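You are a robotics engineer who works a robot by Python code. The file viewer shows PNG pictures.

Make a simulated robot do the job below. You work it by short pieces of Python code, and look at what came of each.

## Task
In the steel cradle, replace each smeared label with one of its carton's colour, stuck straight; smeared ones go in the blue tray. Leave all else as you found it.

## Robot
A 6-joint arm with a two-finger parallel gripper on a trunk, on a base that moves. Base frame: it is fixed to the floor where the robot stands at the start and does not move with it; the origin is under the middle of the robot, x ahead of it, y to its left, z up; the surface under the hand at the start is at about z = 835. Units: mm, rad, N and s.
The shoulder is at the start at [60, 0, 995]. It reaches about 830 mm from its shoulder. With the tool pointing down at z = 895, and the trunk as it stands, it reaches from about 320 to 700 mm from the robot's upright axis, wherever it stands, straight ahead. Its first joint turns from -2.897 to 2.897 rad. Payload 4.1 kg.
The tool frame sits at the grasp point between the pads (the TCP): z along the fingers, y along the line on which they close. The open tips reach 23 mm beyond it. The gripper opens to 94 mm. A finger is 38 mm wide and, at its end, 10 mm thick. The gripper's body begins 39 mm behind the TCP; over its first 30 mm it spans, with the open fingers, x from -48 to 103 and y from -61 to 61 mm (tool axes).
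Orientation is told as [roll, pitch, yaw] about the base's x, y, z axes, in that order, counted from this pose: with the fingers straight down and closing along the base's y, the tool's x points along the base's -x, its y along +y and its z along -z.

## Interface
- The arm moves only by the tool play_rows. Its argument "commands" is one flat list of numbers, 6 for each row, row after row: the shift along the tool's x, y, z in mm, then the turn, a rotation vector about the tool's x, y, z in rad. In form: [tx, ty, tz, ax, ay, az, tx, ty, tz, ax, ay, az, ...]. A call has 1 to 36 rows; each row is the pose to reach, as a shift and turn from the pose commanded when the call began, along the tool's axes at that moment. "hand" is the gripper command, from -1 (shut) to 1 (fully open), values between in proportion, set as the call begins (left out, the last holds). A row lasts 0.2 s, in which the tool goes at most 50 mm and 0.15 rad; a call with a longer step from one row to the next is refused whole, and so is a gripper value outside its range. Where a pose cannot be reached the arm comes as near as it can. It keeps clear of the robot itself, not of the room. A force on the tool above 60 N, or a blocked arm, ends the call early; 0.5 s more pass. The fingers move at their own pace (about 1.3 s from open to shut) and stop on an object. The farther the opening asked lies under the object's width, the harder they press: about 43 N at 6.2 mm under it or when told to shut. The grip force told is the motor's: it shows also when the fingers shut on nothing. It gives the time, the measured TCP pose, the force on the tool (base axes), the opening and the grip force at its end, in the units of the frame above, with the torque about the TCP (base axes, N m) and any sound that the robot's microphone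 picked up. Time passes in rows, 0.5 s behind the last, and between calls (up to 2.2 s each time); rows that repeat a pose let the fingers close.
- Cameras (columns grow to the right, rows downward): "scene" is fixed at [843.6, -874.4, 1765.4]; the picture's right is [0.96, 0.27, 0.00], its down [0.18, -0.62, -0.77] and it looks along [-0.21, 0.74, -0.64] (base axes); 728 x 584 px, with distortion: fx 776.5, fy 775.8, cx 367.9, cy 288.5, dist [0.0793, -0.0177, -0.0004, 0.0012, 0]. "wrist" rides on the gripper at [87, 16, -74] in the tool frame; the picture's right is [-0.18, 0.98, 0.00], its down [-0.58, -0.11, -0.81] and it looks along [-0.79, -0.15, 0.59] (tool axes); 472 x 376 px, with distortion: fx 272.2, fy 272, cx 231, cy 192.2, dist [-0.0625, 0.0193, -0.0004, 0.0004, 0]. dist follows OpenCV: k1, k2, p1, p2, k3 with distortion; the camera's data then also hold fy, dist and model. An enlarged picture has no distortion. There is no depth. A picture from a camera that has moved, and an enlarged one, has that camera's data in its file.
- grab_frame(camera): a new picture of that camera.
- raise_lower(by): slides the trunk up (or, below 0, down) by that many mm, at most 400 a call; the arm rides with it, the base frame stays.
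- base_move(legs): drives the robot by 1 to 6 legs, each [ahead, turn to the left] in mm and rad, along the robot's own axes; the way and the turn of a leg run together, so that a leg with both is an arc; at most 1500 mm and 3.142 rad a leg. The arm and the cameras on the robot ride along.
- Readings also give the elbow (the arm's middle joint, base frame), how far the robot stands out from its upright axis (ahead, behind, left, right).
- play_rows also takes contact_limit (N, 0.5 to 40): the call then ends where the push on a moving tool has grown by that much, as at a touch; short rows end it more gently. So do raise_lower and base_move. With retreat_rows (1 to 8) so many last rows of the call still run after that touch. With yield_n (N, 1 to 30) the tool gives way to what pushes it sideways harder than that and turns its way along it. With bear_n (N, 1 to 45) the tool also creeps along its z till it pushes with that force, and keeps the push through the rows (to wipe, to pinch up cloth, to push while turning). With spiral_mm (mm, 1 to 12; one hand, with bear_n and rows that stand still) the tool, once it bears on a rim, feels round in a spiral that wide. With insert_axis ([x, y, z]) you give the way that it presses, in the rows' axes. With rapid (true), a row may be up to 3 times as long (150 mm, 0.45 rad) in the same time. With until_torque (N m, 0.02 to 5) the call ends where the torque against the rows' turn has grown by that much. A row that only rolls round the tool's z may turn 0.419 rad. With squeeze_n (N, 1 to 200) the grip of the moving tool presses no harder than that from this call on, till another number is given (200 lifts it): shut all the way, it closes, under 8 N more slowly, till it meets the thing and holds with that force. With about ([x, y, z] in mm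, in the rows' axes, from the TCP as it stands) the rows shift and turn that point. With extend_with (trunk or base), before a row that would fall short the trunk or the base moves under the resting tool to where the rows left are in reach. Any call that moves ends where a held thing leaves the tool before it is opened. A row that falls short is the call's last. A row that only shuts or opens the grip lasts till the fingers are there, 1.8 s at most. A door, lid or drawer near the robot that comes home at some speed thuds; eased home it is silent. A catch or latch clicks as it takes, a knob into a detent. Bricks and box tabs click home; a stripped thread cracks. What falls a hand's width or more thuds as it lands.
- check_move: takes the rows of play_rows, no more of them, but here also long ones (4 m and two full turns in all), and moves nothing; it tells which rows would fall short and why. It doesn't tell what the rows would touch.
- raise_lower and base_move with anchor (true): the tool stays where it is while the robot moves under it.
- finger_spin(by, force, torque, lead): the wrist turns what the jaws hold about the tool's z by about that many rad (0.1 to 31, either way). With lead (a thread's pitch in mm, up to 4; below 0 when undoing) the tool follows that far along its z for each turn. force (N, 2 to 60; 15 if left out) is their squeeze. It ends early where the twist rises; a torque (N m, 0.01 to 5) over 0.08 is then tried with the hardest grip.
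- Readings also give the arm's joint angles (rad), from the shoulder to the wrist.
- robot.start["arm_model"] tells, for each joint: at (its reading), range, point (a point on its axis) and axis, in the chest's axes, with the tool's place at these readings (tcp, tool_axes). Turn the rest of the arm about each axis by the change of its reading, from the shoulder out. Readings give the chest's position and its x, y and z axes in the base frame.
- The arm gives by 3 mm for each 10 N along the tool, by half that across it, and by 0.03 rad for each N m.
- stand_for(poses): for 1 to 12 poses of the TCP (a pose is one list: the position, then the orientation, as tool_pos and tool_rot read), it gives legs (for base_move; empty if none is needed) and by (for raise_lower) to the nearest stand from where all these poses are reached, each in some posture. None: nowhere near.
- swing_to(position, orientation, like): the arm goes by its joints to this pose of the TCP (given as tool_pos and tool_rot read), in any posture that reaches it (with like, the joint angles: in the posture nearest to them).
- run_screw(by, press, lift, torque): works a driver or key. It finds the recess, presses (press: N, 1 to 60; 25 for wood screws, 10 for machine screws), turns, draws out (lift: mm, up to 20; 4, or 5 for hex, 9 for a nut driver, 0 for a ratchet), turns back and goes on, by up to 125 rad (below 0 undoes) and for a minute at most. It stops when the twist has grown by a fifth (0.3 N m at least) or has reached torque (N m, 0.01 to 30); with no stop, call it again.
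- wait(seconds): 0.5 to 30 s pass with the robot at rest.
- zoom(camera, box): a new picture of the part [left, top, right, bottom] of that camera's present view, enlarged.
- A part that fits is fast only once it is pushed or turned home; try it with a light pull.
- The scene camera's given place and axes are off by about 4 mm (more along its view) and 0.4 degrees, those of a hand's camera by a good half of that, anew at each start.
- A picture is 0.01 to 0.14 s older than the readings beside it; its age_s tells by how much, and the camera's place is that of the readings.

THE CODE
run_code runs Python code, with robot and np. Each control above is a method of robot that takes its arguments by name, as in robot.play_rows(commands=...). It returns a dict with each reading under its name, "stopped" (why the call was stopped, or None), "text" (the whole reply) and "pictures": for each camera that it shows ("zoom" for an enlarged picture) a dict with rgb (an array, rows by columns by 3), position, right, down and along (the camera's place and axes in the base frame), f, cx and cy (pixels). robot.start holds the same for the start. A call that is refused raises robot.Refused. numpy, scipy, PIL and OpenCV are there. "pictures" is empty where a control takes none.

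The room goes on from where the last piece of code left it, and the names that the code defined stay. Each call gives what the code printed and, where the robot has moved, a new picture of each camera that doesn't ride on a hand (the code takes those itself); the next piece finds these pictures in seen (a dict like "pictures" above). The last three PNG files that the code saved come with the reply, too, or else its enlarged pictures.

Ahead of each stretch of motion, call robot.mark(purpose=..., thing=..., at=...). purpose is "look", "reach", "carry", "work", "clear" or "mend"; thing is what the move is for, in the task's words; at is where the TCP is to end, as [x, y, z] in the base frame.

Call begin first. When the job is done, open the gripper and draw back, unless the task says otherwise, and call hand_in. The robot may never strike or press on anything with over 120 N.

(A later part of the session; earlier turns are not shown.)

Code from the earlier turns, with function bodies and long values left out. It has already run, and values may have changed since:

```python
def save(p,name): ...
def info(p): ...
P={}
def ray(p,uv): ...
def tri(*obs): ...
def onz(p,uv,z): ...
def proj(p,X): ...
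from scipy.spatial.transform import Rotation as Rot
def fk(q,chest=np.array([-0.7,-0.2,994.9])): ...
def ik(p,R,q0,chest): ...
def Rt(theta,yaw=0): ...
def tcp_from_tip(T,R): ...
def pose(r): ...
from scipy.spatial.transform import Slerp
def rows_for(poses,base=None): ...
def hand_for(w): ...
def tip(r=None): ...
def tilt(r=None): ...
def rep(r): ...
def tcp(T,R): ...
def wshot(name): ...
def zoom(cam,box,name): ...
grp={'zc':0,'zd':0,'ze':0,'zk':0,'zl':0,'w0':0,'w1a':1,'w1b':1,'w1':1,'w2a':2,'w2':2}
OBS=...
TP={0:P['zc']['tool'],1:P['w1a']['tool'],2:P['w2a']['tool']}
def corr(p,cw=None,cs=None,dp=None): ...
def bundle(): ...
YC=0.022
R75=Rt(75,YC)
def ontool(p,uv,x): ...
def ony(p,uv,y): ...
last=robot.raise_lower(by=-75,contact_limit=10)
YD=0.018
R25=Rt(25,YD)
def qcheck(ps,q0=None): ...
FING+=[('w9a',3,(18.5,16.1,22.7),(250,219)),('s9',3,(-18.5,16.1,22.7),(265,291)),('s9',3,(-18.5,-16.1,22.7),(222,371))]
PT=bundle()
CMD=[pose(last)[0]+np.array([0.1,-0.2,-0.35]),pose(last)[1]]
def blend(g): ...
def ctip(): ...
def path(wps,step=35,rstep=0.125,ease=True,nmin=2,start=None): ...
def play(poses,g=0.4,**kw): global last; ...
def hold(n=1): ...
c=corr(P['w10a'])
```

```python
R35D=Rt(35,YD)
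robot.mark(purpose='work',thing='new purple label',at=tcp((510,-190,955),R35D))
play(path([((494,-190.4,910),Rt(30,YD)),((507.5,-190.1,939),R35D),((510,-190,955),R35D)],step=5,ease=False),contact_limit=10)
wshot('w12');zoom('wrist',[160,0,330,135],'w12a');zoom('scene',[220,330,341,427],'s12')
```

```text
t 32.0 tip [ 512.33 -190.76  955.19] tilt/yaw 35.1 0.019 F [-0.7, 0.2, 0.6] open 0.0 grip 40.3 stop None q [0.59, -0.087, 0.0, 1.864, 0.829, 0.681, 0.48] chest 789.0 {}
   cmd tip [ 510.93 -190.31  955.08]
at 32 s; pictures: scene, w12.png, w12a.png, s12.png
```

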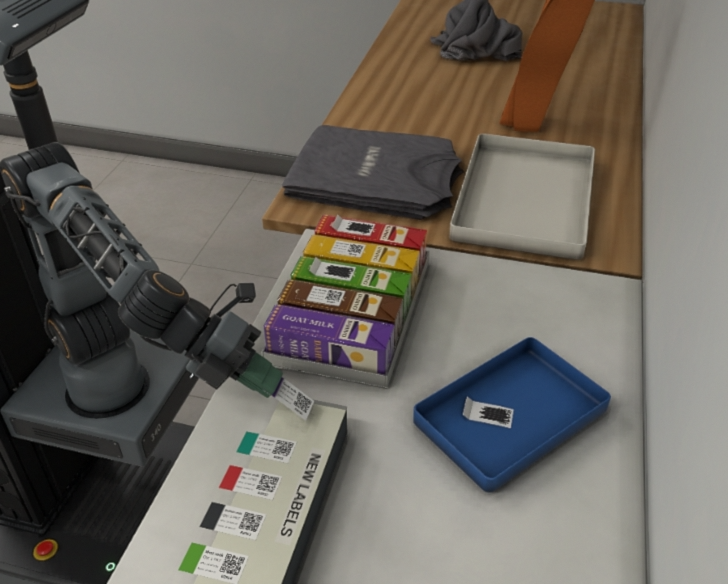

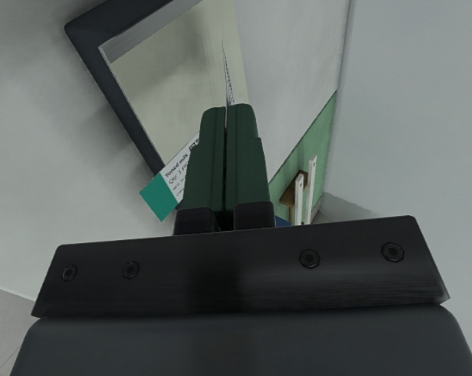

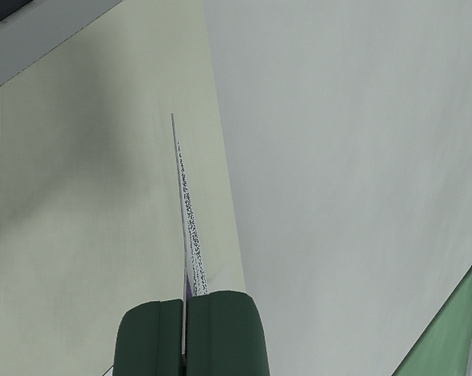

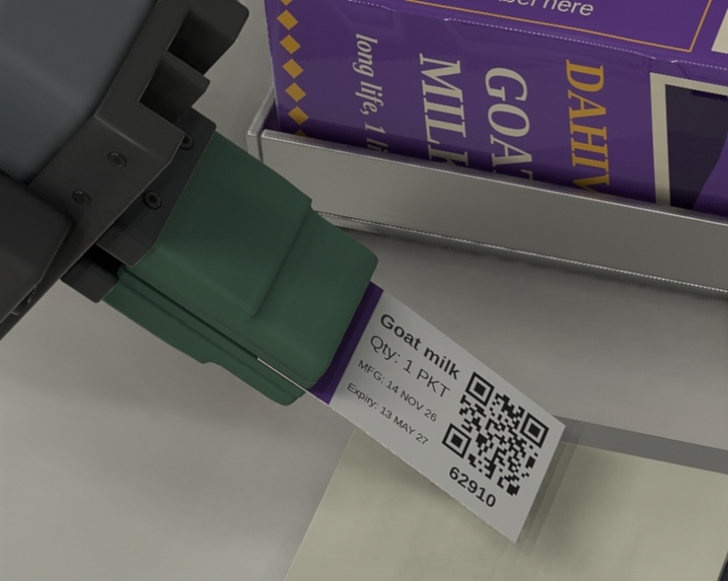

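```python
t,R=pose(last)
X,e=tri((corr(P['s12']),(566,427)),(corr(P['w12a']),(172,113)));print('far+y',X,e,R.T@(X-t))
def onplane_tool(p,uv,y=0):
    t,R=p['tool'];o,d=ray(corr(p),uv);o=R.T@(o-t);d=R.T@d;return o+d*(y-o[1])/d[1]
for n,uv,y in[('far+y',(566,427),-1.5),('far-y',(515,543),-1.5),('col+y',(383,289),0),('col-y',(329,405),0),('tip-y',(257,358),0)]:print(n,onplane_tool(P['s12'],uv,y))
fr=np.array([onz(corr(P['s6']),uv,917.7) for uv in [(166,307),(104,433),(483,500),(536,371)]]);print('frame now',fr,fr.mean(0))
fr0=np.array([onz(corr(P['za']),uv,917.7) for uv in [(163,216),(99,342),(478,409),(533,280)]]);print('frame before',fr0,fr0.mean(0))
R35=Rt(35,YC)
ps=path([((505,-175,975),R35D),((490,-80,978),R35),((483,-14.6,968),R35)],step=30)
qcheck(ps)
robot.mark(purpose='carry',thing='new purple label to the purple carton',at=tcp((483,-14.6,968),R35))
play(ps)
wshot('w13');zoom('wrist',[110,0,330,175],'w13a');zoom('scene',[245,265,366,362],'s13')
```

```text
far+y [ 559.71 -170.31  916.91] [0.10877978484924247, 0.10877978484924102] [19.91 -3.76 83.98]
far+y [17.85 -1.5  83.21]
far-y [-19.83  -1.5   82.79]
col+y [20.11  0.   27.51]
col-y [-17.8    0.    27.83]
tip-y [-18.11   0.     7.65]
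frame now [[442.62   9.96 917.7 ]
 [444.69 -42.03 917.7 ]
 [549.5  -39.11 917.7 ]
 [547.99  12.59 917.7 ]] [496.2  -14.65 917.7 ]
frame before [[441.75  10.27 917.7 ]
 [443.34 -41.85 917.7 ]
 [548.11 -38.94 917.7 ]
 [547.08  12.9  917.7 ]] [495.07 -14.41 917.7 ]
[[ 0.58 -0.11  1.85  0.79  0.7   0.54  0.    0.06]
 [ 0.54 -0.16  1.88  0.74  0.69  0.61  0.    0.08]
 [ 0.46 -0.22  1.93  0.68  0.65  0.7   0.    0.09]
 [ 0.38 -0.27  1.97  0.59  0.61  0.83  0.    0.13]
 [ 0.28 -0.32  2.01  0.47  0.56  0.98  0.    0.15]
 [ 0.18 -0.35  2.04  0.34  0.52  1.16  0.    0.17]
 [ 0.1  -0.37  2.07  0.22  0.49  1.31  0.    0.15]
 [ 0.07 -0.37  2.08  0.16  0.48  1.37  0.    0.07]]
t 34.0 tip [482.81 -14.3  967.87] tilt/yaw 35.1 0.025 F [0.1, 0.4, -0.1] open 0.0 grip 40.3 stop None q [0.07, -0.372, 0.0, 2.08, 0.162, 0.482, 1.372] chest 789.0 {}
   cmd tip [482.92 -14.48 967.95]
at 34 s; pictures: scene, w13.png, w13a.png, s13.png
```

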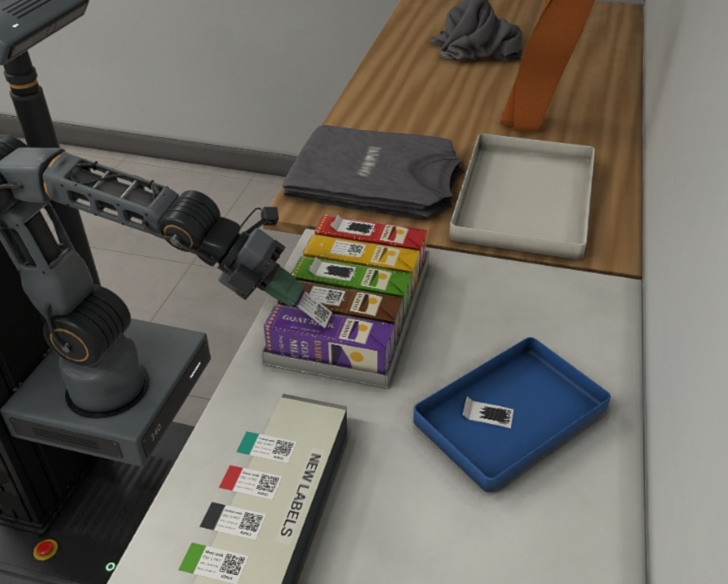

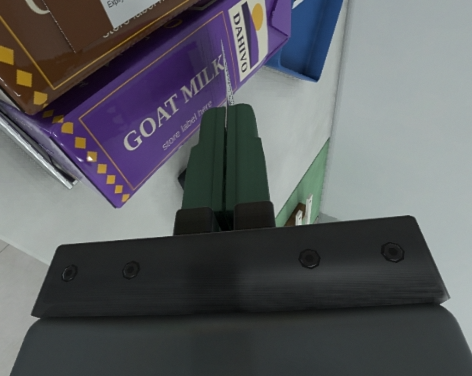

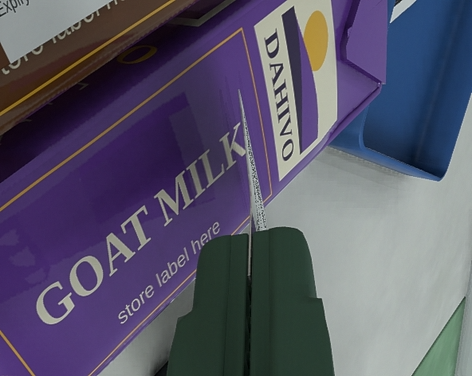

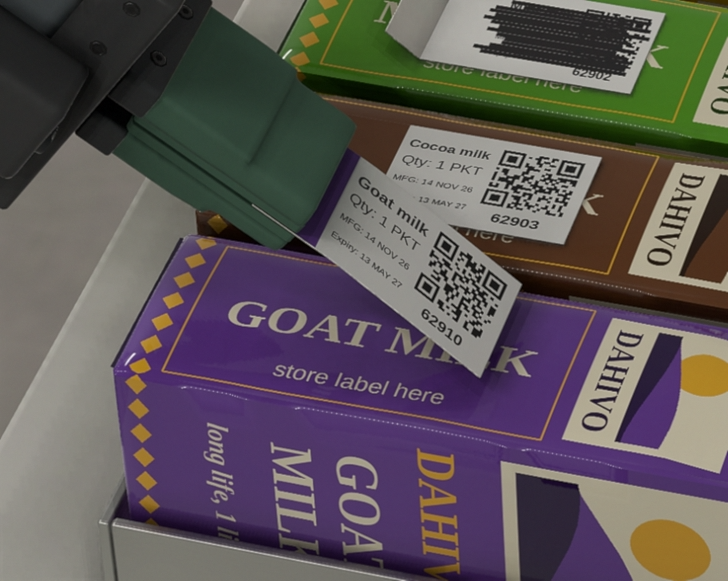

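```python
t,R=pose(last)
cs,cw=corr(P['s13']),corr(P['w13a'])
X,e=tri((cs,(521,286)),(cw,(240,89)));print('far+y',X,e,R.T@(X-t));zf=X[2]
Xm=onz(cs,(482,377),zf);print('far-y',Xm,R.T@(Xm-t))
for n,uv,y in[('col+y',(361,159),-0.1),('col-y',(315,249),-0.1),('tip-y',(251,205),0)]:
    L=onplane_tool(P['s13'],uv,y);print(n,L,t+R@L)
print('fr f+y',tri((cs,(596,311)),(cw,(242,28))),'fr f-y',tri((cs,(543,439)),(cw,(271,195))))
```

```text
far+y [529.7    5.91 928.53] [0.45151433118420986, 0.4515143311841558] [19.24 -4.86 84.32]
far-y [530.6  -31.29 928.53] [-17.97  -5.02  84.42]
col+y [18.08 -0.1  28.39] [486.72   3.87 964.6 ]
col-y [-19.5   -0.1   28.09] [487.4  -33.71 964.96]
tip-y [-19.82   0.     7.85] [470.91 -34.38 976.69]
fr f+y (array([548.  ,  12.99, 917.58]), [0.12206410461775512, 0.12206410461755327]) fr f-y (array([549.1 , -38.61, 917.46]), [0.2957420087349751, 0.29574200873494144])
at 34 s; pictures: none, as the robot has not moved
```

```python
Rl=CMD[1].copy()
robot.mark(purpose='carry',thing='new purple label onto the purple carton',at=tcp((475,-15.5,927.5),Rl))
play(path([((486.9,-15.2,958.3),Rl),((481.7,-15.3,949),Rl),((477.6,-15.4,939.3),Rl),((475.5,-15.45,931.2),Rl),((475,-15.5,927.5),Rl)],step=4.5,ease=False),contact_limit=4)
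wshot('w14');zoom('wrist',[160,10,340,153],'w14a');zoom('scene',[245,275,366,372],'s14')
```

```text
t 36.4 tip [474.81 -14.85 927.97] tilt/yaw 35.1 0.025 F [2.5, -0.5, -0.7] open 0.0 grip 40.8 stop None q [0.075, -0.384, 0.0, 2.21, 0.227, 0.367, 1.3] chest 789.0 {}
   cmd tip [475.  -15.5 927.5]
at 36 s; pictures: scene, w14.png, w14a.png, s14.png
```

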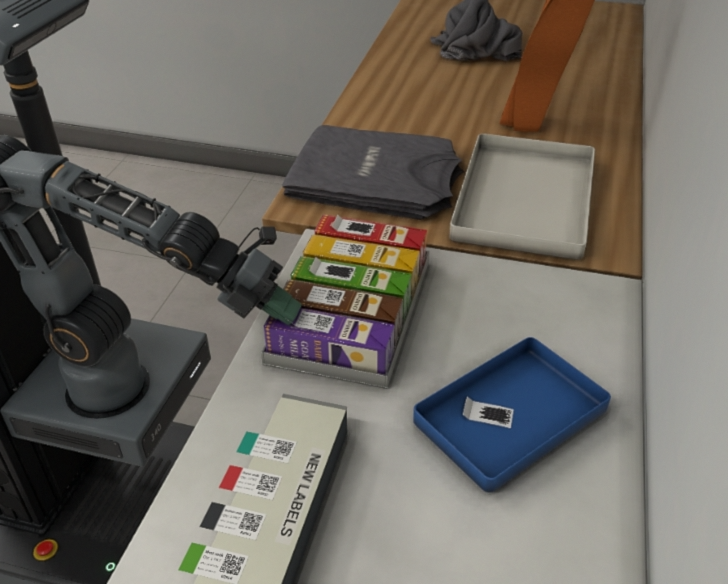

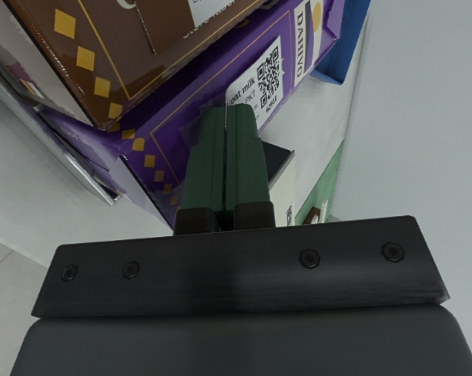

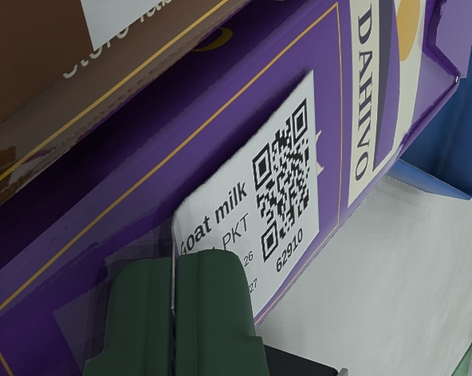

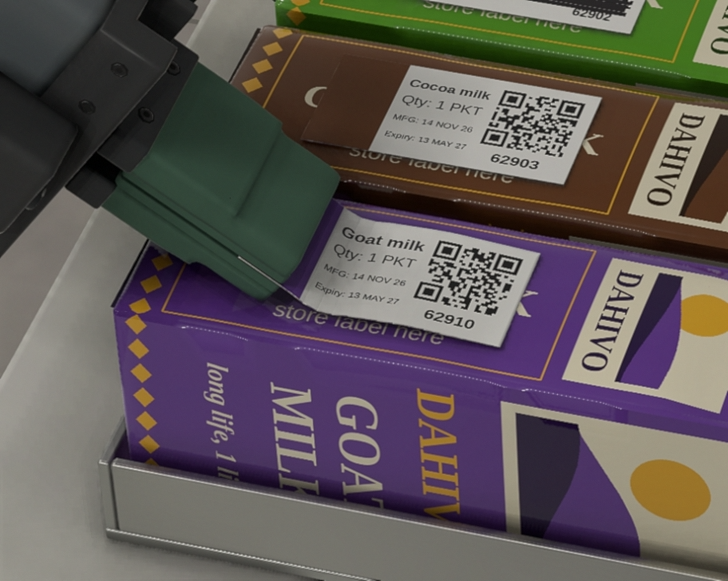

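```python
robot.mark(purpose='clear',thing='new purple label',at=tcp((455,-15.9,941),Rl))
play([(tcp_from_tip((475.5,-15.5,928.0),Rl),Rl),(tcp_from_tip((475.8,-15.5,928.8),Rl),Rl)],hand=hand_for(7))
assert last['opening']>4
play(path([((466,-15.7,934),Rl),((455,-15.9,941),Rl)],step=8))
wshot('w15');zoom('wrist',[140,0,340,160],'w15a');zoom('scene',[245,275,366,372],'s15')
```

```text
t 37.4 tip [476.61 -13.95 929.92] tilt/yaw 34.7 0.024 F [2.9, 0.1, 2.6] open 5.4 grip 0.1 stop None q [0.075, -0.382, 0.0, 2.204, 0.229, 0.365, 1.299] chest 789.0 {}
   cmd tip [475.8 -15.5 928.8]
t 38.8 tip [455.22 -16.07 941.29] tilt/yaw 35.1 0.025 F [0.0, -0.2, -0.3] open 6.2 grip 0.0 stop None q [0.082, -0.459, 0.0, 2.224, 0.211, 0.429, 1.314] chest 789.0 {}
   cmd tip [455.09 -15.97 941.12]
at 39 s; pictures: scene, w15.png, w15a.png, s15.png
```

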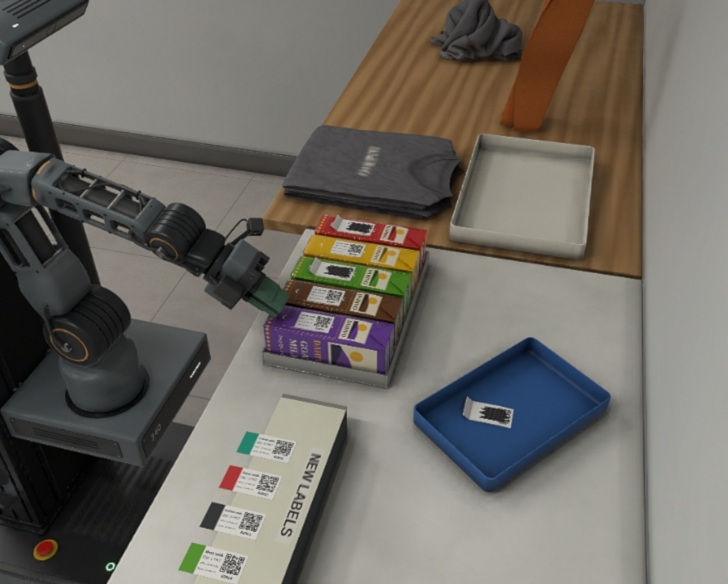

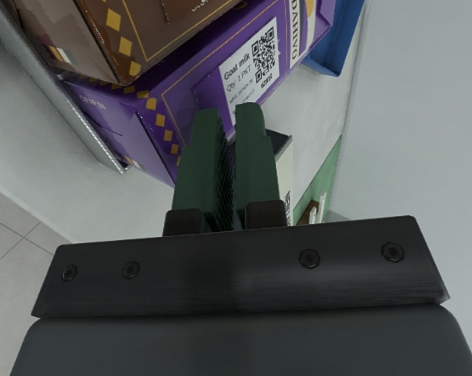

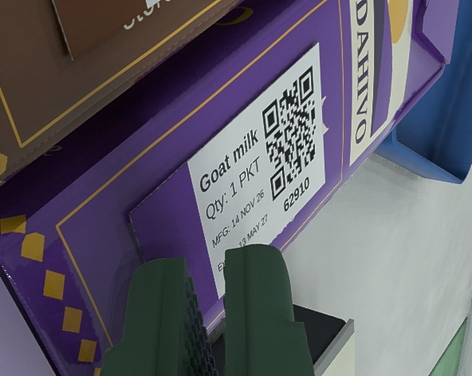

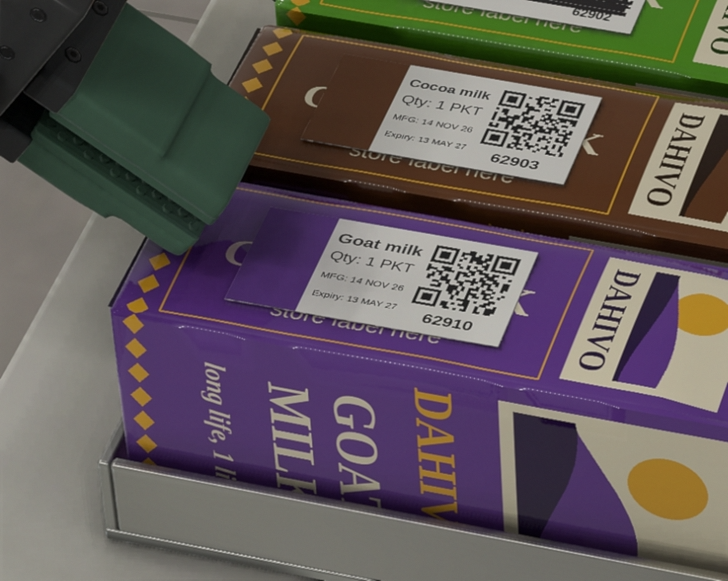

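```python
lab=np.array([onz(corr(P['s15']),uv,919.5) for uv in [(268,209),(224,300),(502,347),(538,252)]]);print(lab,lab.mean(0),np.arctan2(*(lab[2]+lab[3]-lab[0]-lab[1])[[1,0]]))
LC=lab.mean(0);R90=Rt(90,YC)
def along(s,z,C=None): 
    C=LC if C is None else C
    return np.array([C[0]+s,C[1]+s*YC,z])
ps=path([(along(-15,948),Rt(60,YC)),(along(22,938),Rt(86,YC)),(along(27.5,926),R90)],step=25)
robot.mark(purpose='reach',thing='new purple label',at=tcp(along(27.5,926),R90))
play(ps,hand=-1)
robot.mark(purpose='work',thing='new purple label',at=tcp(along(27.5,919),R90))
play(path([(along(27.5,915.0),R90)],step=2.8,ease=False)+[(tcp_from_tip(along(27.5,915.0),R90),R90)]*2)
print(last['text'])
wshot('w16');zoom('scene',[245,275,366,372],'s16')
```

```text
[[457.74   2.84 919.5 ]
 [459.12 -34.54 919.5 ]
 [535.93 -31.72 919.5 ]
 [533.7    6.23 919.5 ]] [496.62 -14.3  919.5 ] 0.040601198058195086
t 41.3 tip [522.7 -14.2 925.2] tilt/yaw 90.0 0.021 F [0.3, 1.2, -0.1] open 0.3 grip 33.1 stop None q [0.03, 0.304, 0.0, 1.227, -0.002, 1.611, 1.522] chest 789.0 {}
   cmd tip [523.55 -13.9  925.68]
t 42.5 tip [523.51 -12.57 919.6 ] tilt/yaw 89.7 0.023 F [1.6, 0.2, 9.5] open 0.3 grip 33.2 stop None q [0.028, 0.302, 0.0, 1.251, 0.0, 1.585, 1.522] chest 789.1 {'mean force': [1.74, -0.28, 8.8]}
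   cmd tip [524.12 -13.7  915.  ]
time: 42.5
tool_pos: [523.4, -12.6, 942.6]
tool_rot: [0.005, 0.001, -1.548]
wrist_force: [1.6, 0.2, 9.5]
mean force: [1.74, -0.28, 8.8]
torque: [0.01, -0.04, 0.01]
opening: 0.3
finger_force: 33.2
joint angles: [0.028, 0.302, 0.0, 1.251, 0.0, 1.585, 1.522]
elbow: [185.1, -5.7, 1079.5]
joints allow a turn about the tool's z of: [1.396, -4.538]
trunk travel left (down, up): [-217.0, 373.0]
robot x, y, heading: [-0.3, 1.6, -0.003]
stands out: [572.0, 255.0, 276.0, 268.0]
chest position: [0.2, -0.1, 789.1]
chest axes: [[1.0, 0.0, 0.0004], [0.0, 1.0, -0.0001], [-0.0004, 0.0001, 1.0]]
at 43 s; pictures: scene, w16.png, s16.png
```

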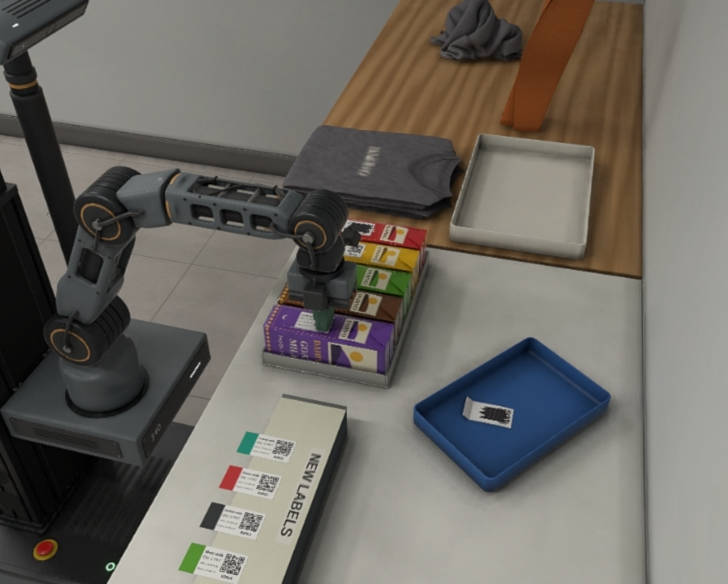

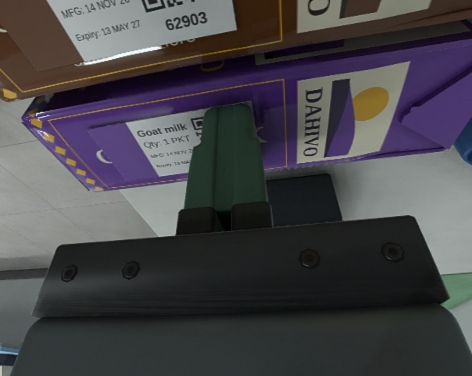

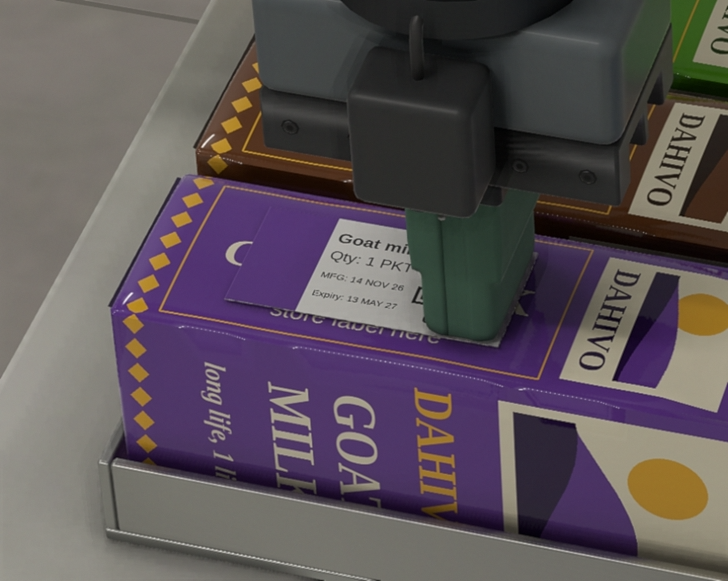

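```python
def dabs(s0,ss,zs,C=None,deep=6.5):
    pts=[];s=s0
    for s1 in ss:
        pts+=[(s,zs-0.5),(s,zs+4),((s+s1)/2,zs+6),(s1,zs+4),(s1,zs+0.5),(s1,zs-deep*0.55),(s1,zs-deep),(s1,zs-deep),(s1,zs-deep)];s=s1
    return [(tcp_from_tip(along(a,z,C),R90),R90) for a,z in pts]
robot.mark(purpose='work',thing='new purple label',at=tcp(along(-28,919),R90))
play([(tcp_from_tip(along(27.5,913),R90),R90)]*2+dabs(27.5,[6.5,-14.5,-28],919.5))
wshot('w17');zoom('scene',[245,275,366,372],'s17');zoom('scene',[270,205,391,302],'s17b')
```

```text
t 48.4 tip [468.93 -14.77 918.9 ] tilt/yaw 89.4 0.021 F [1.7, -0.5, 13.9] open 0.3 grip 33.2 stop None q [0.035, 0.11, 0.0, 1.499, 0.0, 1.525, 1.515] chest 789.1 {'mean force': [1.72, -0.08, 13.39]}
   cmd tip [468.62 -14.92 913.  ]
at 48 s; pictures: scene, w17.png, s17.png, s17b.png
```

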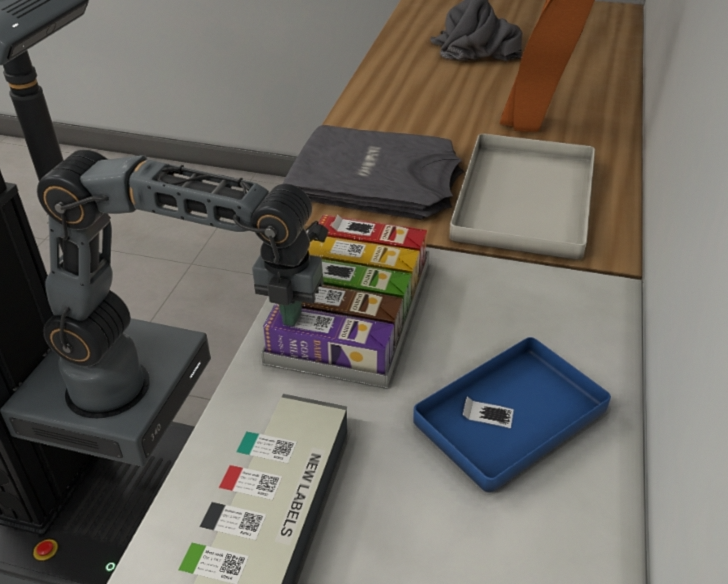

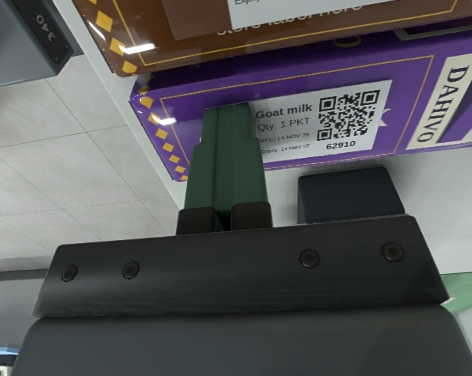

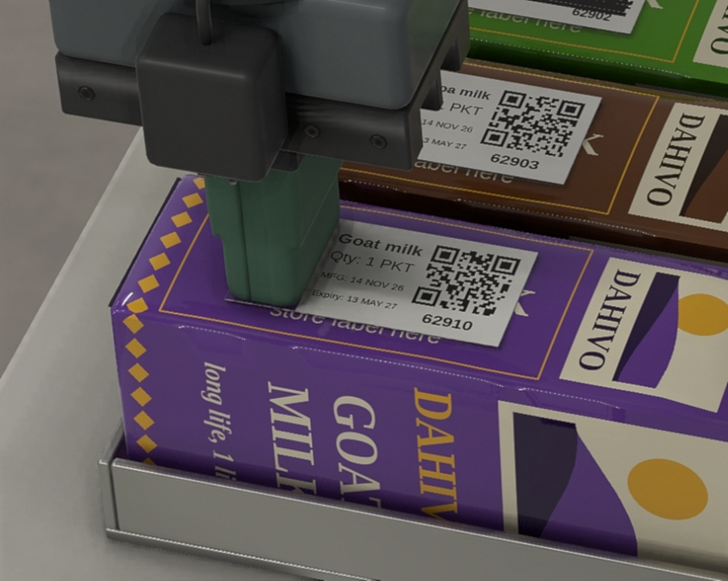

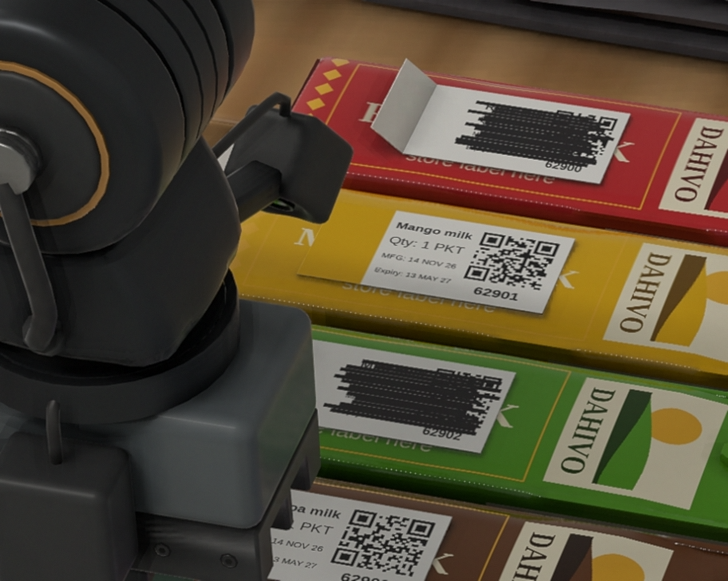

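```python
gl=np.array([onz(corr(P['zb']),uv,919.8) for uv in [(160,371),(123,448),(332,483),(367,402)]]);print('green',gl)
rl=np.array([onz(corr(P['zb']),uv,919.8) for uv in [(287,114),(254,183),(451,213),(481,143)]]);print('red',rl)
GF=gl[:2].mean(0)
tgt=np.array([GF[0]-7,GF[1]-0.2,946])
ps=path([(along(-28,926),R90,7),(along(-29,945)+[0,12,0],Rt(87,YC),18),(tgt+[0,-25,6],Rt(78,YC)),(tgt,R75)],step=30)
robot.mark(purpose='reach',thing='smeared label on the green carton',at=tcp(tgt,R75))
play(ps[:3]);play(ps[3:],hand=hand_for(18)) if False else None
```

```text
green [[467.8  136.67 919.8 ]
 [468.93  99.9  919.8 ]
 [531.18 101.08 919.8 ]
 [530.24 139.16 919.8 ]]
red [[464.74 271.37 919.8 ]
 [465.93 233.4  919.8 ]
 [528.55 234.84 919.8 ]
 [527.55 272.78 919.8 ]]
t 49.4 tip [468.14 -11.6  933.3 ] tilt/yaw 88.9 0.019 F [0.3, -0.2, -0.5] open 0.3 grip 33.3 stop None q [0.031, 0.103, 0.0, 1.459, 0.005, 1.56, 1.518] chest 788.9 {}
   cmd tip [468.3  -12.1  933.55]
at 49 s; pictures: scene
```

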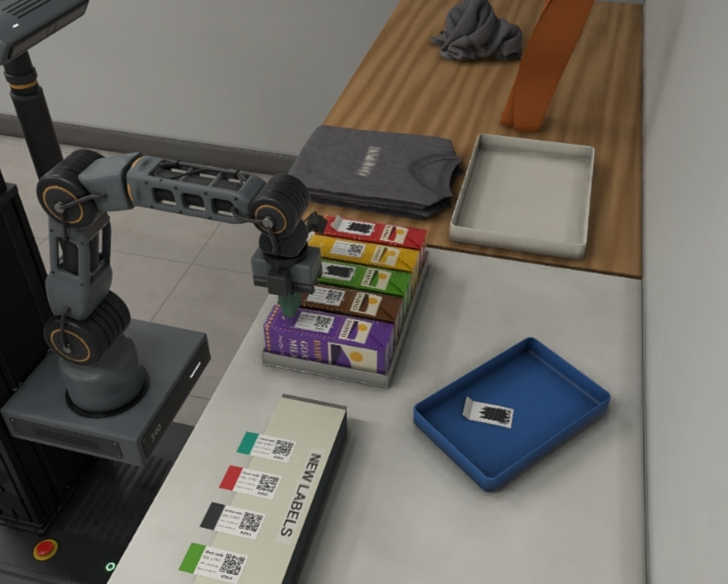

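```python
play(ps[3:],hand=hand_for(18))
wshot('w18');zoom('wrist',[160,30,360,190],'w18a');zoom('scene',[280,220,401,317],'s18')
```

```text
t 51.0 tip [461.07 118.66 945.86] tilt/yaw 75.2 0.027 F [-0.6, -0.1, 0.6] open 18.0 grip 0.0 stop None q [-0.325, -0.01, 0.0, 1.574, -0.077, 1.33, 1.878] chest 789.0 {}
   cmd tip [461.25 118.31 945.94]
at 51 s; pictures: scene, w18.png, w18a.png, s18.png
```

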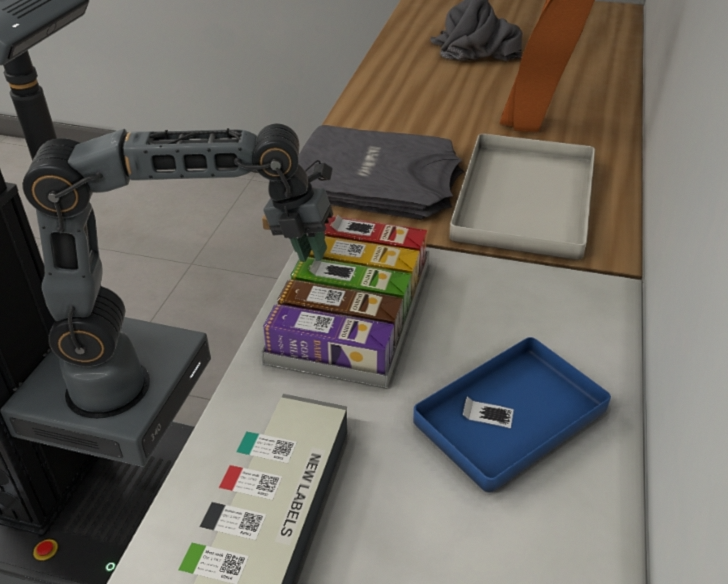

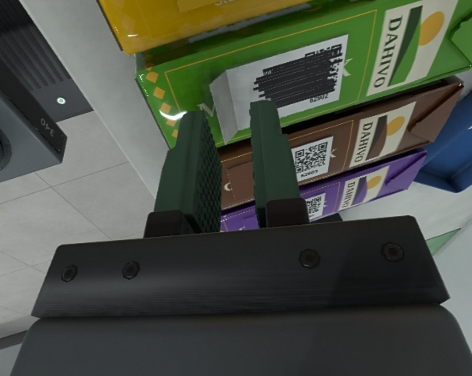

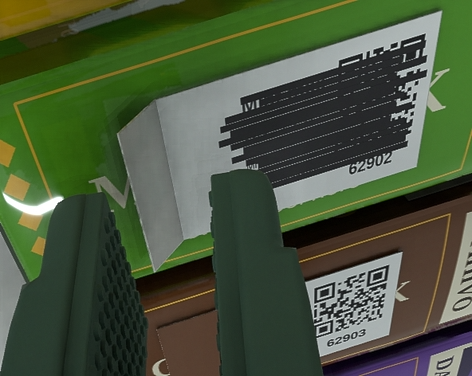

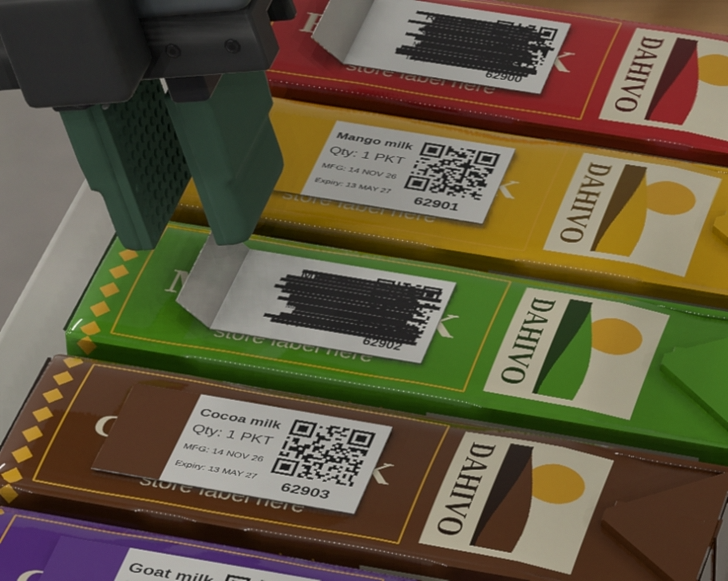

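```python
cs,cw=corr(P['zb']),corr(P['w18a'])
G={}
for n,a,b in[('fold+y',(160,371),(157,98)),('fold-y',(123,448),(183,241)),('tab+y',(128,342),(117,134)),('tab-y',(86,420),(155,272)),('far+y',(367,402),(442,10)),('far-y',(332,483),(416,167)),('fr n+y',(74,347),(15,104))]:
    G[n],e=tri((cs,a),(cw,b));print(n,G[n],e[0])
```

```text
fold+y [467.76 138.22 918.62] 0.49719881637785496
fold-y [468.5  100.31 919.4 ] 0.2539120975812904
tab+y [457.72 138.2  927.26] 0.03691264263122454
tab-y [458.42 100.11 927.58] 0.34658972370092905
far+y [530.29 139.85 919.42] 0.2740274552044323
far-y [531.17 101.66 919.4 ] 0.17538190723236724
fr n+y [439.12 144.26 916.8 ] 0.7268467524509539
at 51 s; pictures: none, as the robot has not moved
```

```python
robot.mark(purpose='reach',thing='smeared label on the green carton',at=tcp((466,119,923.7),R75))
play(path([((461.6,118.9,934),R75),((462.2,118.9,924.6),R75),((466,119,923.7),R75)],step=5),contact_limit=4)
wshot('w19');zoom('wrist',[170,55,310,167],'w19a')
t,R=pose(last);print(R.T@(onz(corr(P['w19a']),(190,135),919.2)-t), [proj(corr(P['w19a']),G[n]) for n in['fold+y','tab+y']])
```

```text
t 52.9 tip [465.49 118.88 924.17] tilt/yaw 75.2 0.019 F [0.7, -0.1, 1.0] open 18.0 grip 0.3 stop None q [-0.321, -0.002, 0.0, 1.634, -0.079, 1.265, 1.888] chest 789.0 {}
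   cmd tip [465.8  118.95 923.89]
[20.84  0.34 28.29] [array([198.32, 140.86]), array([137.62, 201.85])]
at 53 s; pictures: scene, w19.png, w19a.png
```

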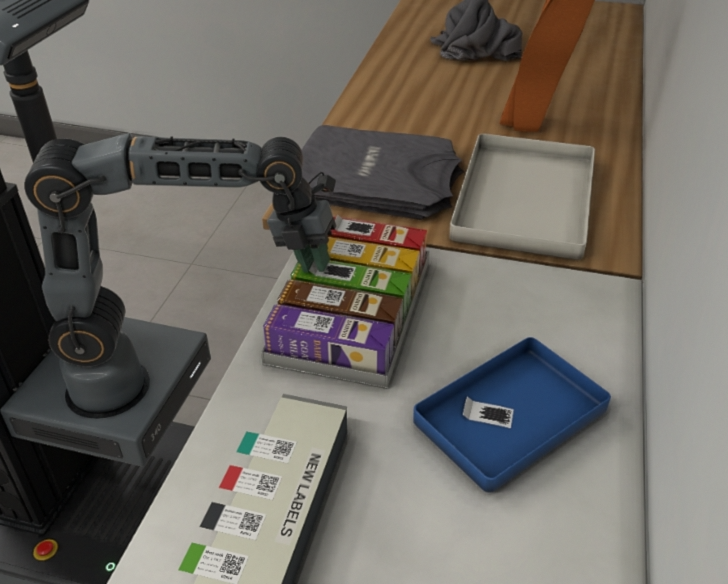

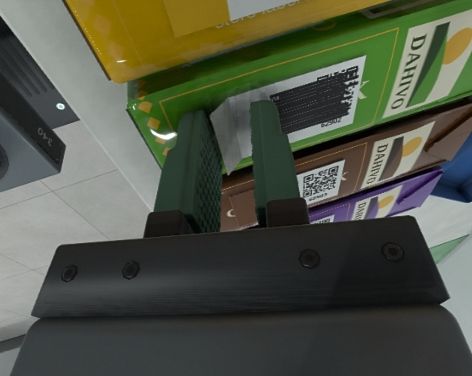

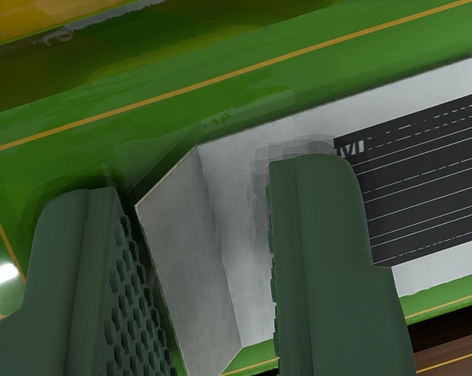

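```python
robot.mark(purpose='work',thing='smeared label on the green carton',at=tcp((496.5,119.6,988),R75))
play(hold(1),hand=-1)
fx=468.1
if last['finger_force']>20:
    play([(tcp_from_tip((fx+dx,119.05,z),R75),R75) for dx,z in[(-1.8,927),(-1.2,930.5),(-0.2,934),(1.5,937.5),(3.4,940.8)]])
wshot('w20');zoom('wrist',[170,35,340,170],'w20a')
```

```text
t 53.8 tip [465.41 118.64 930.58] tilt/yaw 74.1 0.019 F [-3.6, 1.4, 11.9] open 1.4 grip 42.9 stop None q [-0.323, -0.012, 0.0, 1.63, -0.084, 1.26, 1.892] chest 789.7 {'mean force': [-2.16, 0.21, 5.14]}
   cmd tip [465.8  118.95 923.89]
t 55.3 tip [471.78 118.56 940.69] tilt/yaw 74.9 0.019 F [0.5, 0.0, -0.4] open 0.1 grip 40.1 stop None q [-0.316, 0.016, 0.0, 1.564, -0.077, 1.311, 1.878] chest 788.5 {}
   cmd tip [471.61 118.85 940.76]
at 55 s; pictures: scene, w20.png, w20a.png
```

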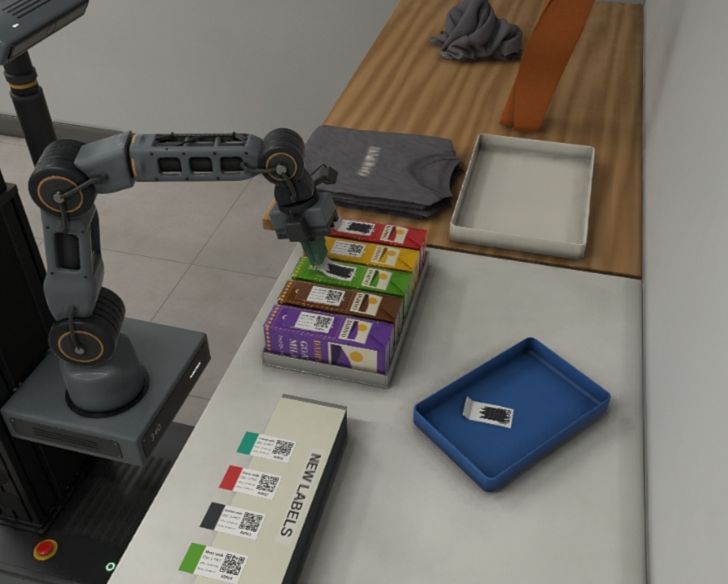

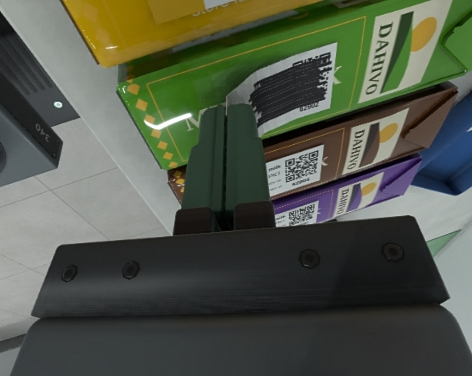

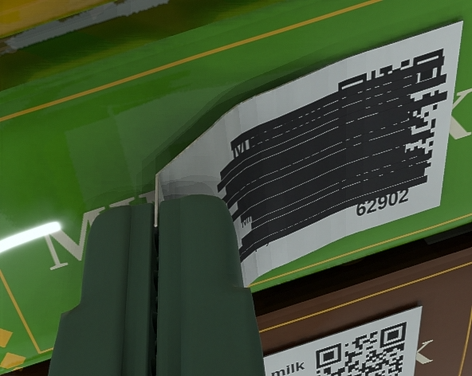

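```python
play(path([((496.5,119.4,988),R75)],step=5,ease=False),contact_limit=12)
wshot('w21');zoom('scene',[280,200,401,297],'s21')
```

```text
t 57.9 tip [496.88 119.05 987.99] tilt/yaw 74.9 0.026 F [-0.3, 0.2, 0.3] open 0.1 grip 40.7 stop None q [-0.298, 0.127, 0.0, 1.29, -0.07, 1.471, 1.841] chest 788.5 {}
   cmd tip [496.65 119.26 988.  ]
at 58 s; pictures: scene, w21.png, s21.png
```

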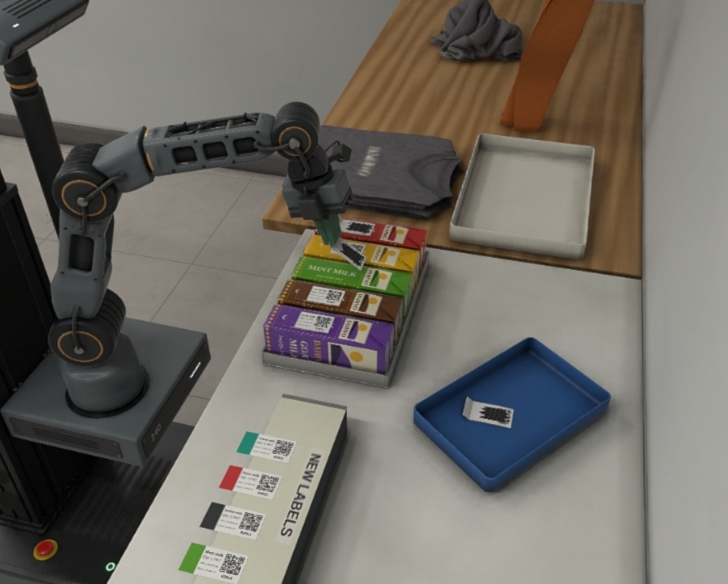

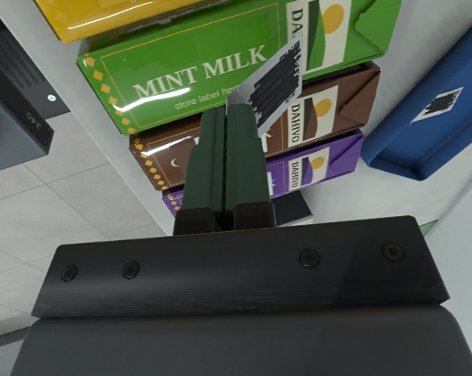

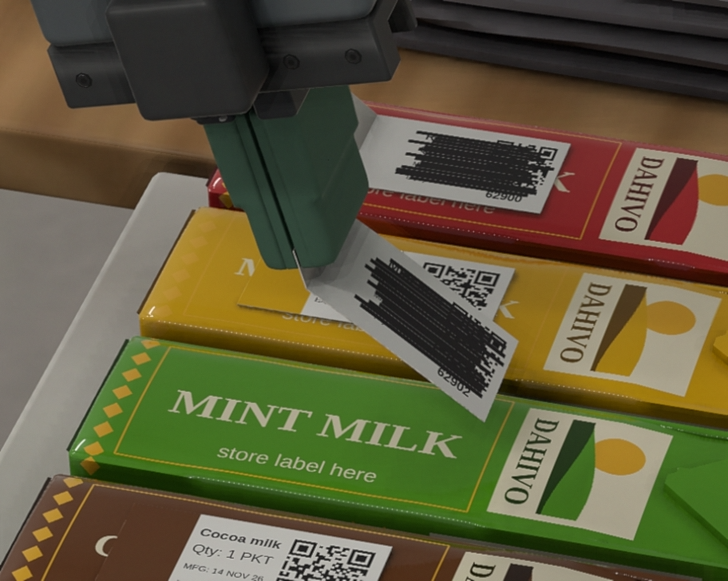

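```python
R48=Rt(48,0)
ps=path([((620,30,982),Rt(58,0.01)),((740,-75,940),Rt(49)),((776,-100,895),R48),((780,-102,873),R48,18)],step=35)
qcheck(ps);print(robot.check_move(commands=rows_for(ps,CMD))['text'])
robot.mark(purpose='carry',thing='smeared label from the green carton to the blue tray',at=tcp((780,-102,873),R48))
play(ps)
zoom('scene',[400,320,630,504],'s22')
```

```text
[[-0.27  0.14  1.28 -0.07  1.44  1.82  0.    0.03]
 [-0.22  0.17  1.25 -0.07  1.37  1.77  0.    0.07]
 [-0.16  0.21  1.22 -0.06  1.29  1.72  0.    0.08]
 [-0.11  0.25  1.2  -0.05  1.21  1.68  0.    0.08]
 [-0.06  0.29  1.17 -0.03  1.13  1.63  0.    0.08]
 [-0.02  0.36  1.09 -0.01  1.1   1.58  0.    0.08]
 [ 0.03  0.44  1.01  0.02  1.08  1.53  0.    0.08]
 [ 0.07  0.52  0.92  0.05  1.05  1.48  0.    0.09]
 [ 0.11  0.61  0.83  0.08  1.03  1.44  0.    0.09]
 [ 0.14  0.7   0.73  0.11  1.01  1.41  0.    0.1 ]
 [ 0.16  0.82  0.59  0.13  1.02  1.38  0.    0.14]
 [ 0.17  0.87  0.58  0.14  0.97  1.36  0.    0.05]
 [ 0.17  0.87  0.62  0.14  0.93  1.36  0.    0.04]
 [ 0.17  0.87  0.64  0.15  0.92  1.35  0.    0.02]]
every row is in reach
t 61.2 tip [ 780.26 -100.32  873.48] tilt/yaw 48.1 0.002 F [0.3, -0.5, 0.0] open 0.1 grip 40.5 stop None q [0.171, 0.866, 0.0, 0.634, 0.145, 0.925, 1.354] chest 788.5 {}
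   cmd tip [ 780.1  -101.33  873.19]
at 61 s; pictures: scene, s22.png
```

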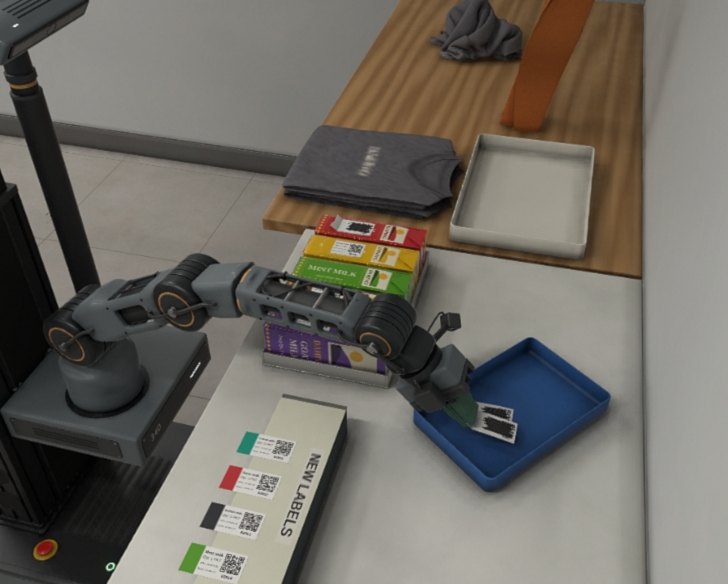

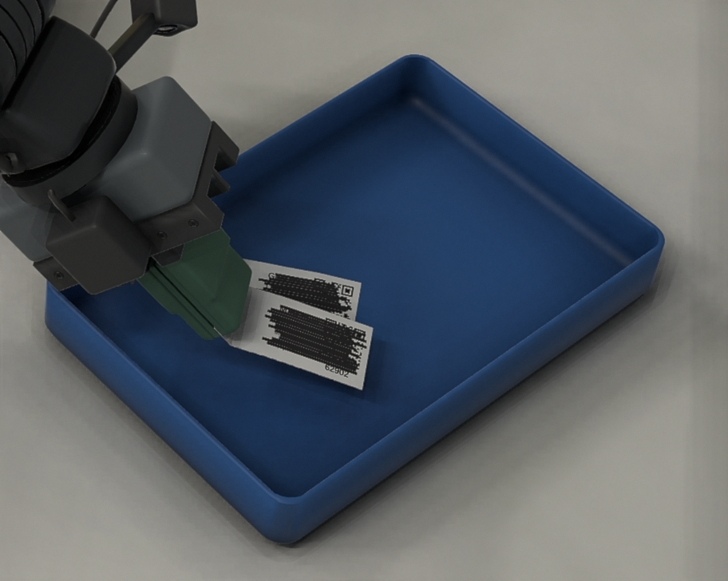

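```python
robot.mark(purpose='clear',thing='smeared label in the blue tray',at=tcp((768,-106,912),Rt(46)))
play(hold(2)+path([((778,-102,892),R48),((768,-106,912),Rt(46))],step=18),hand=hand_for(22))
zoom('scene',[400,320,630,504],'s23')
```

```text
t 63.3 tip [ 767.61 -107.44  911.99] tilt/yaw 46.2 0.003 F [0.1, 0.0, -0.5] open 22.0 grip 0.0 stop None q [0.185, 0.798, 0.0, 0.658, 0.159, 0.935, 1.34] chest 788.5 {}
   cmd tip [ 767.84 -106.58  912.  ]
at 63 s; pictures: scene, s23.png
```

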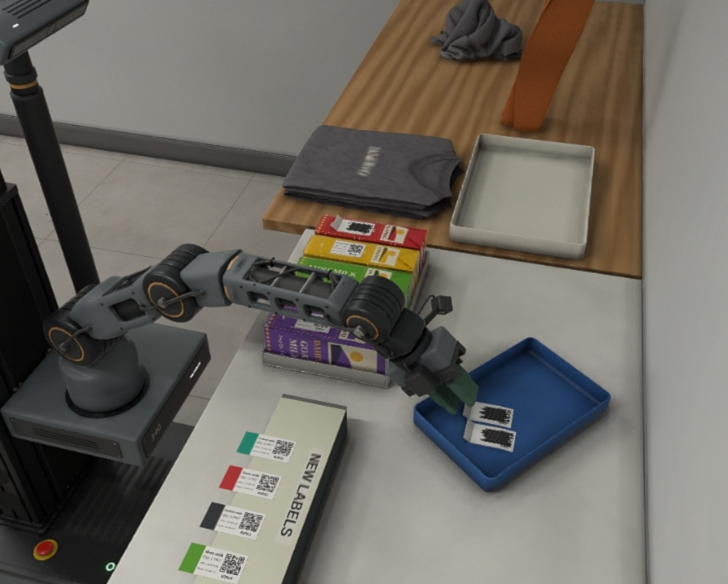

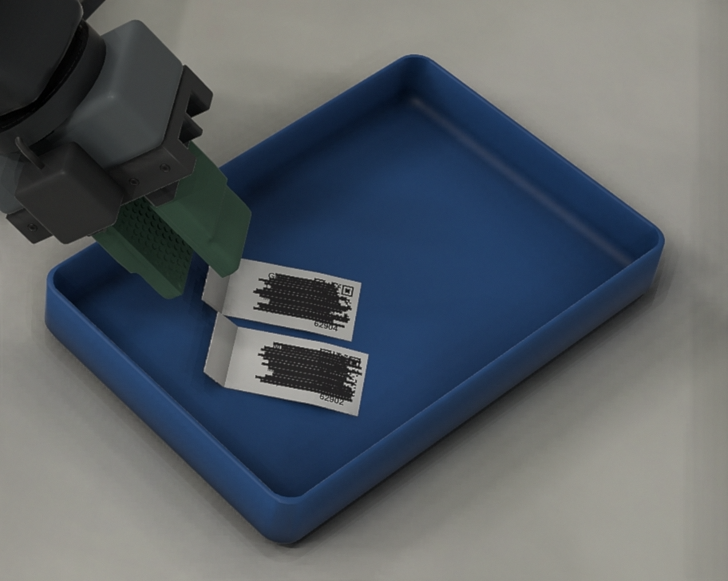

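```python
ps=path([((735,-140,942),Rt(44)),((600,-300,966),Rt(35,0.01)),((485,-420,950),Rt(28,YD)),((460,-430.6,917),R25,25)],step=38)
qcheck(ps);print(robot.check_move(commands=rows_for(ps,CMD))['text'])
robot.mark(purpose='reach',thing='new green label',at=tcp((460,-430.6,917),R25))
play(ps,hand=hand_for(32))
wshot('w24');zoom('wrist',[150,0,370,175],'w24a');zoom('scene',[135,487,256,584],'s24')
```

```text
[[ 0.21  0.75  0.71  0.18  0.92  1.31  0.    0.05]
 [ 0.26  0.65  0.83  0.24  0.89  1.24  0.    0.12]
 [ 0.31  0.56  0.96  0.31  0.84  1.14  0.    0.13]
 [ 0.38  0.49  1.06  0.4   0.81  1.02  0.    0.12]
 [ 0.46  0.44  1.14  0.5   0.79  0.9   0.    0.13]
 [ 0.53  0.4   1.2   0.6   0.8   0.77  0.    0.13]
 [ 0.61  0.38  1.25  0.7   0.81  0.64  0.    0.13]
 [ 0.7   0.36  1.29  0.8   0.84  0.52  0.    0.12]
 [ 0.79  0.35  1.31  0.89  0.89  0.4   0.    0.12]
 [ 0.88  0.36  1.32  0.96  0.94  0.29  0.    0.11]
 [ 0.96  0.38  1.32  1.03  1.    0.2   0.    0.09]
 [ 1.03  0.39  1.33  1.08  1.04  0.12  0.    0.08]
 [ 1.07  0.39  1.38  1.15  1.05  0.03  0.    0.09]
 [ 1.1   0.39  1.44  1.2   1.05 -0.06  0.    0.09]
 [ 1.1   0.39  1.47  1.23  1.05 -0.1   0.    0.04]]
every row is in reach
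t 66.7 tip [ 460.12 -429.07  917.74] tilt/yaw 24.6 0.018 F [0.3, 0.2, 0.0] open 32.0 grip 0.0 stop None q [1.105, 0.386, 0.0, 1.48, 1.239, 1.047, -0.11] chest 788.5 {}
   cmd tip [ 460.05 -429.99  917.29]
at 67 s; pictures: scene, w24.png, w24a.png, s24.png
```

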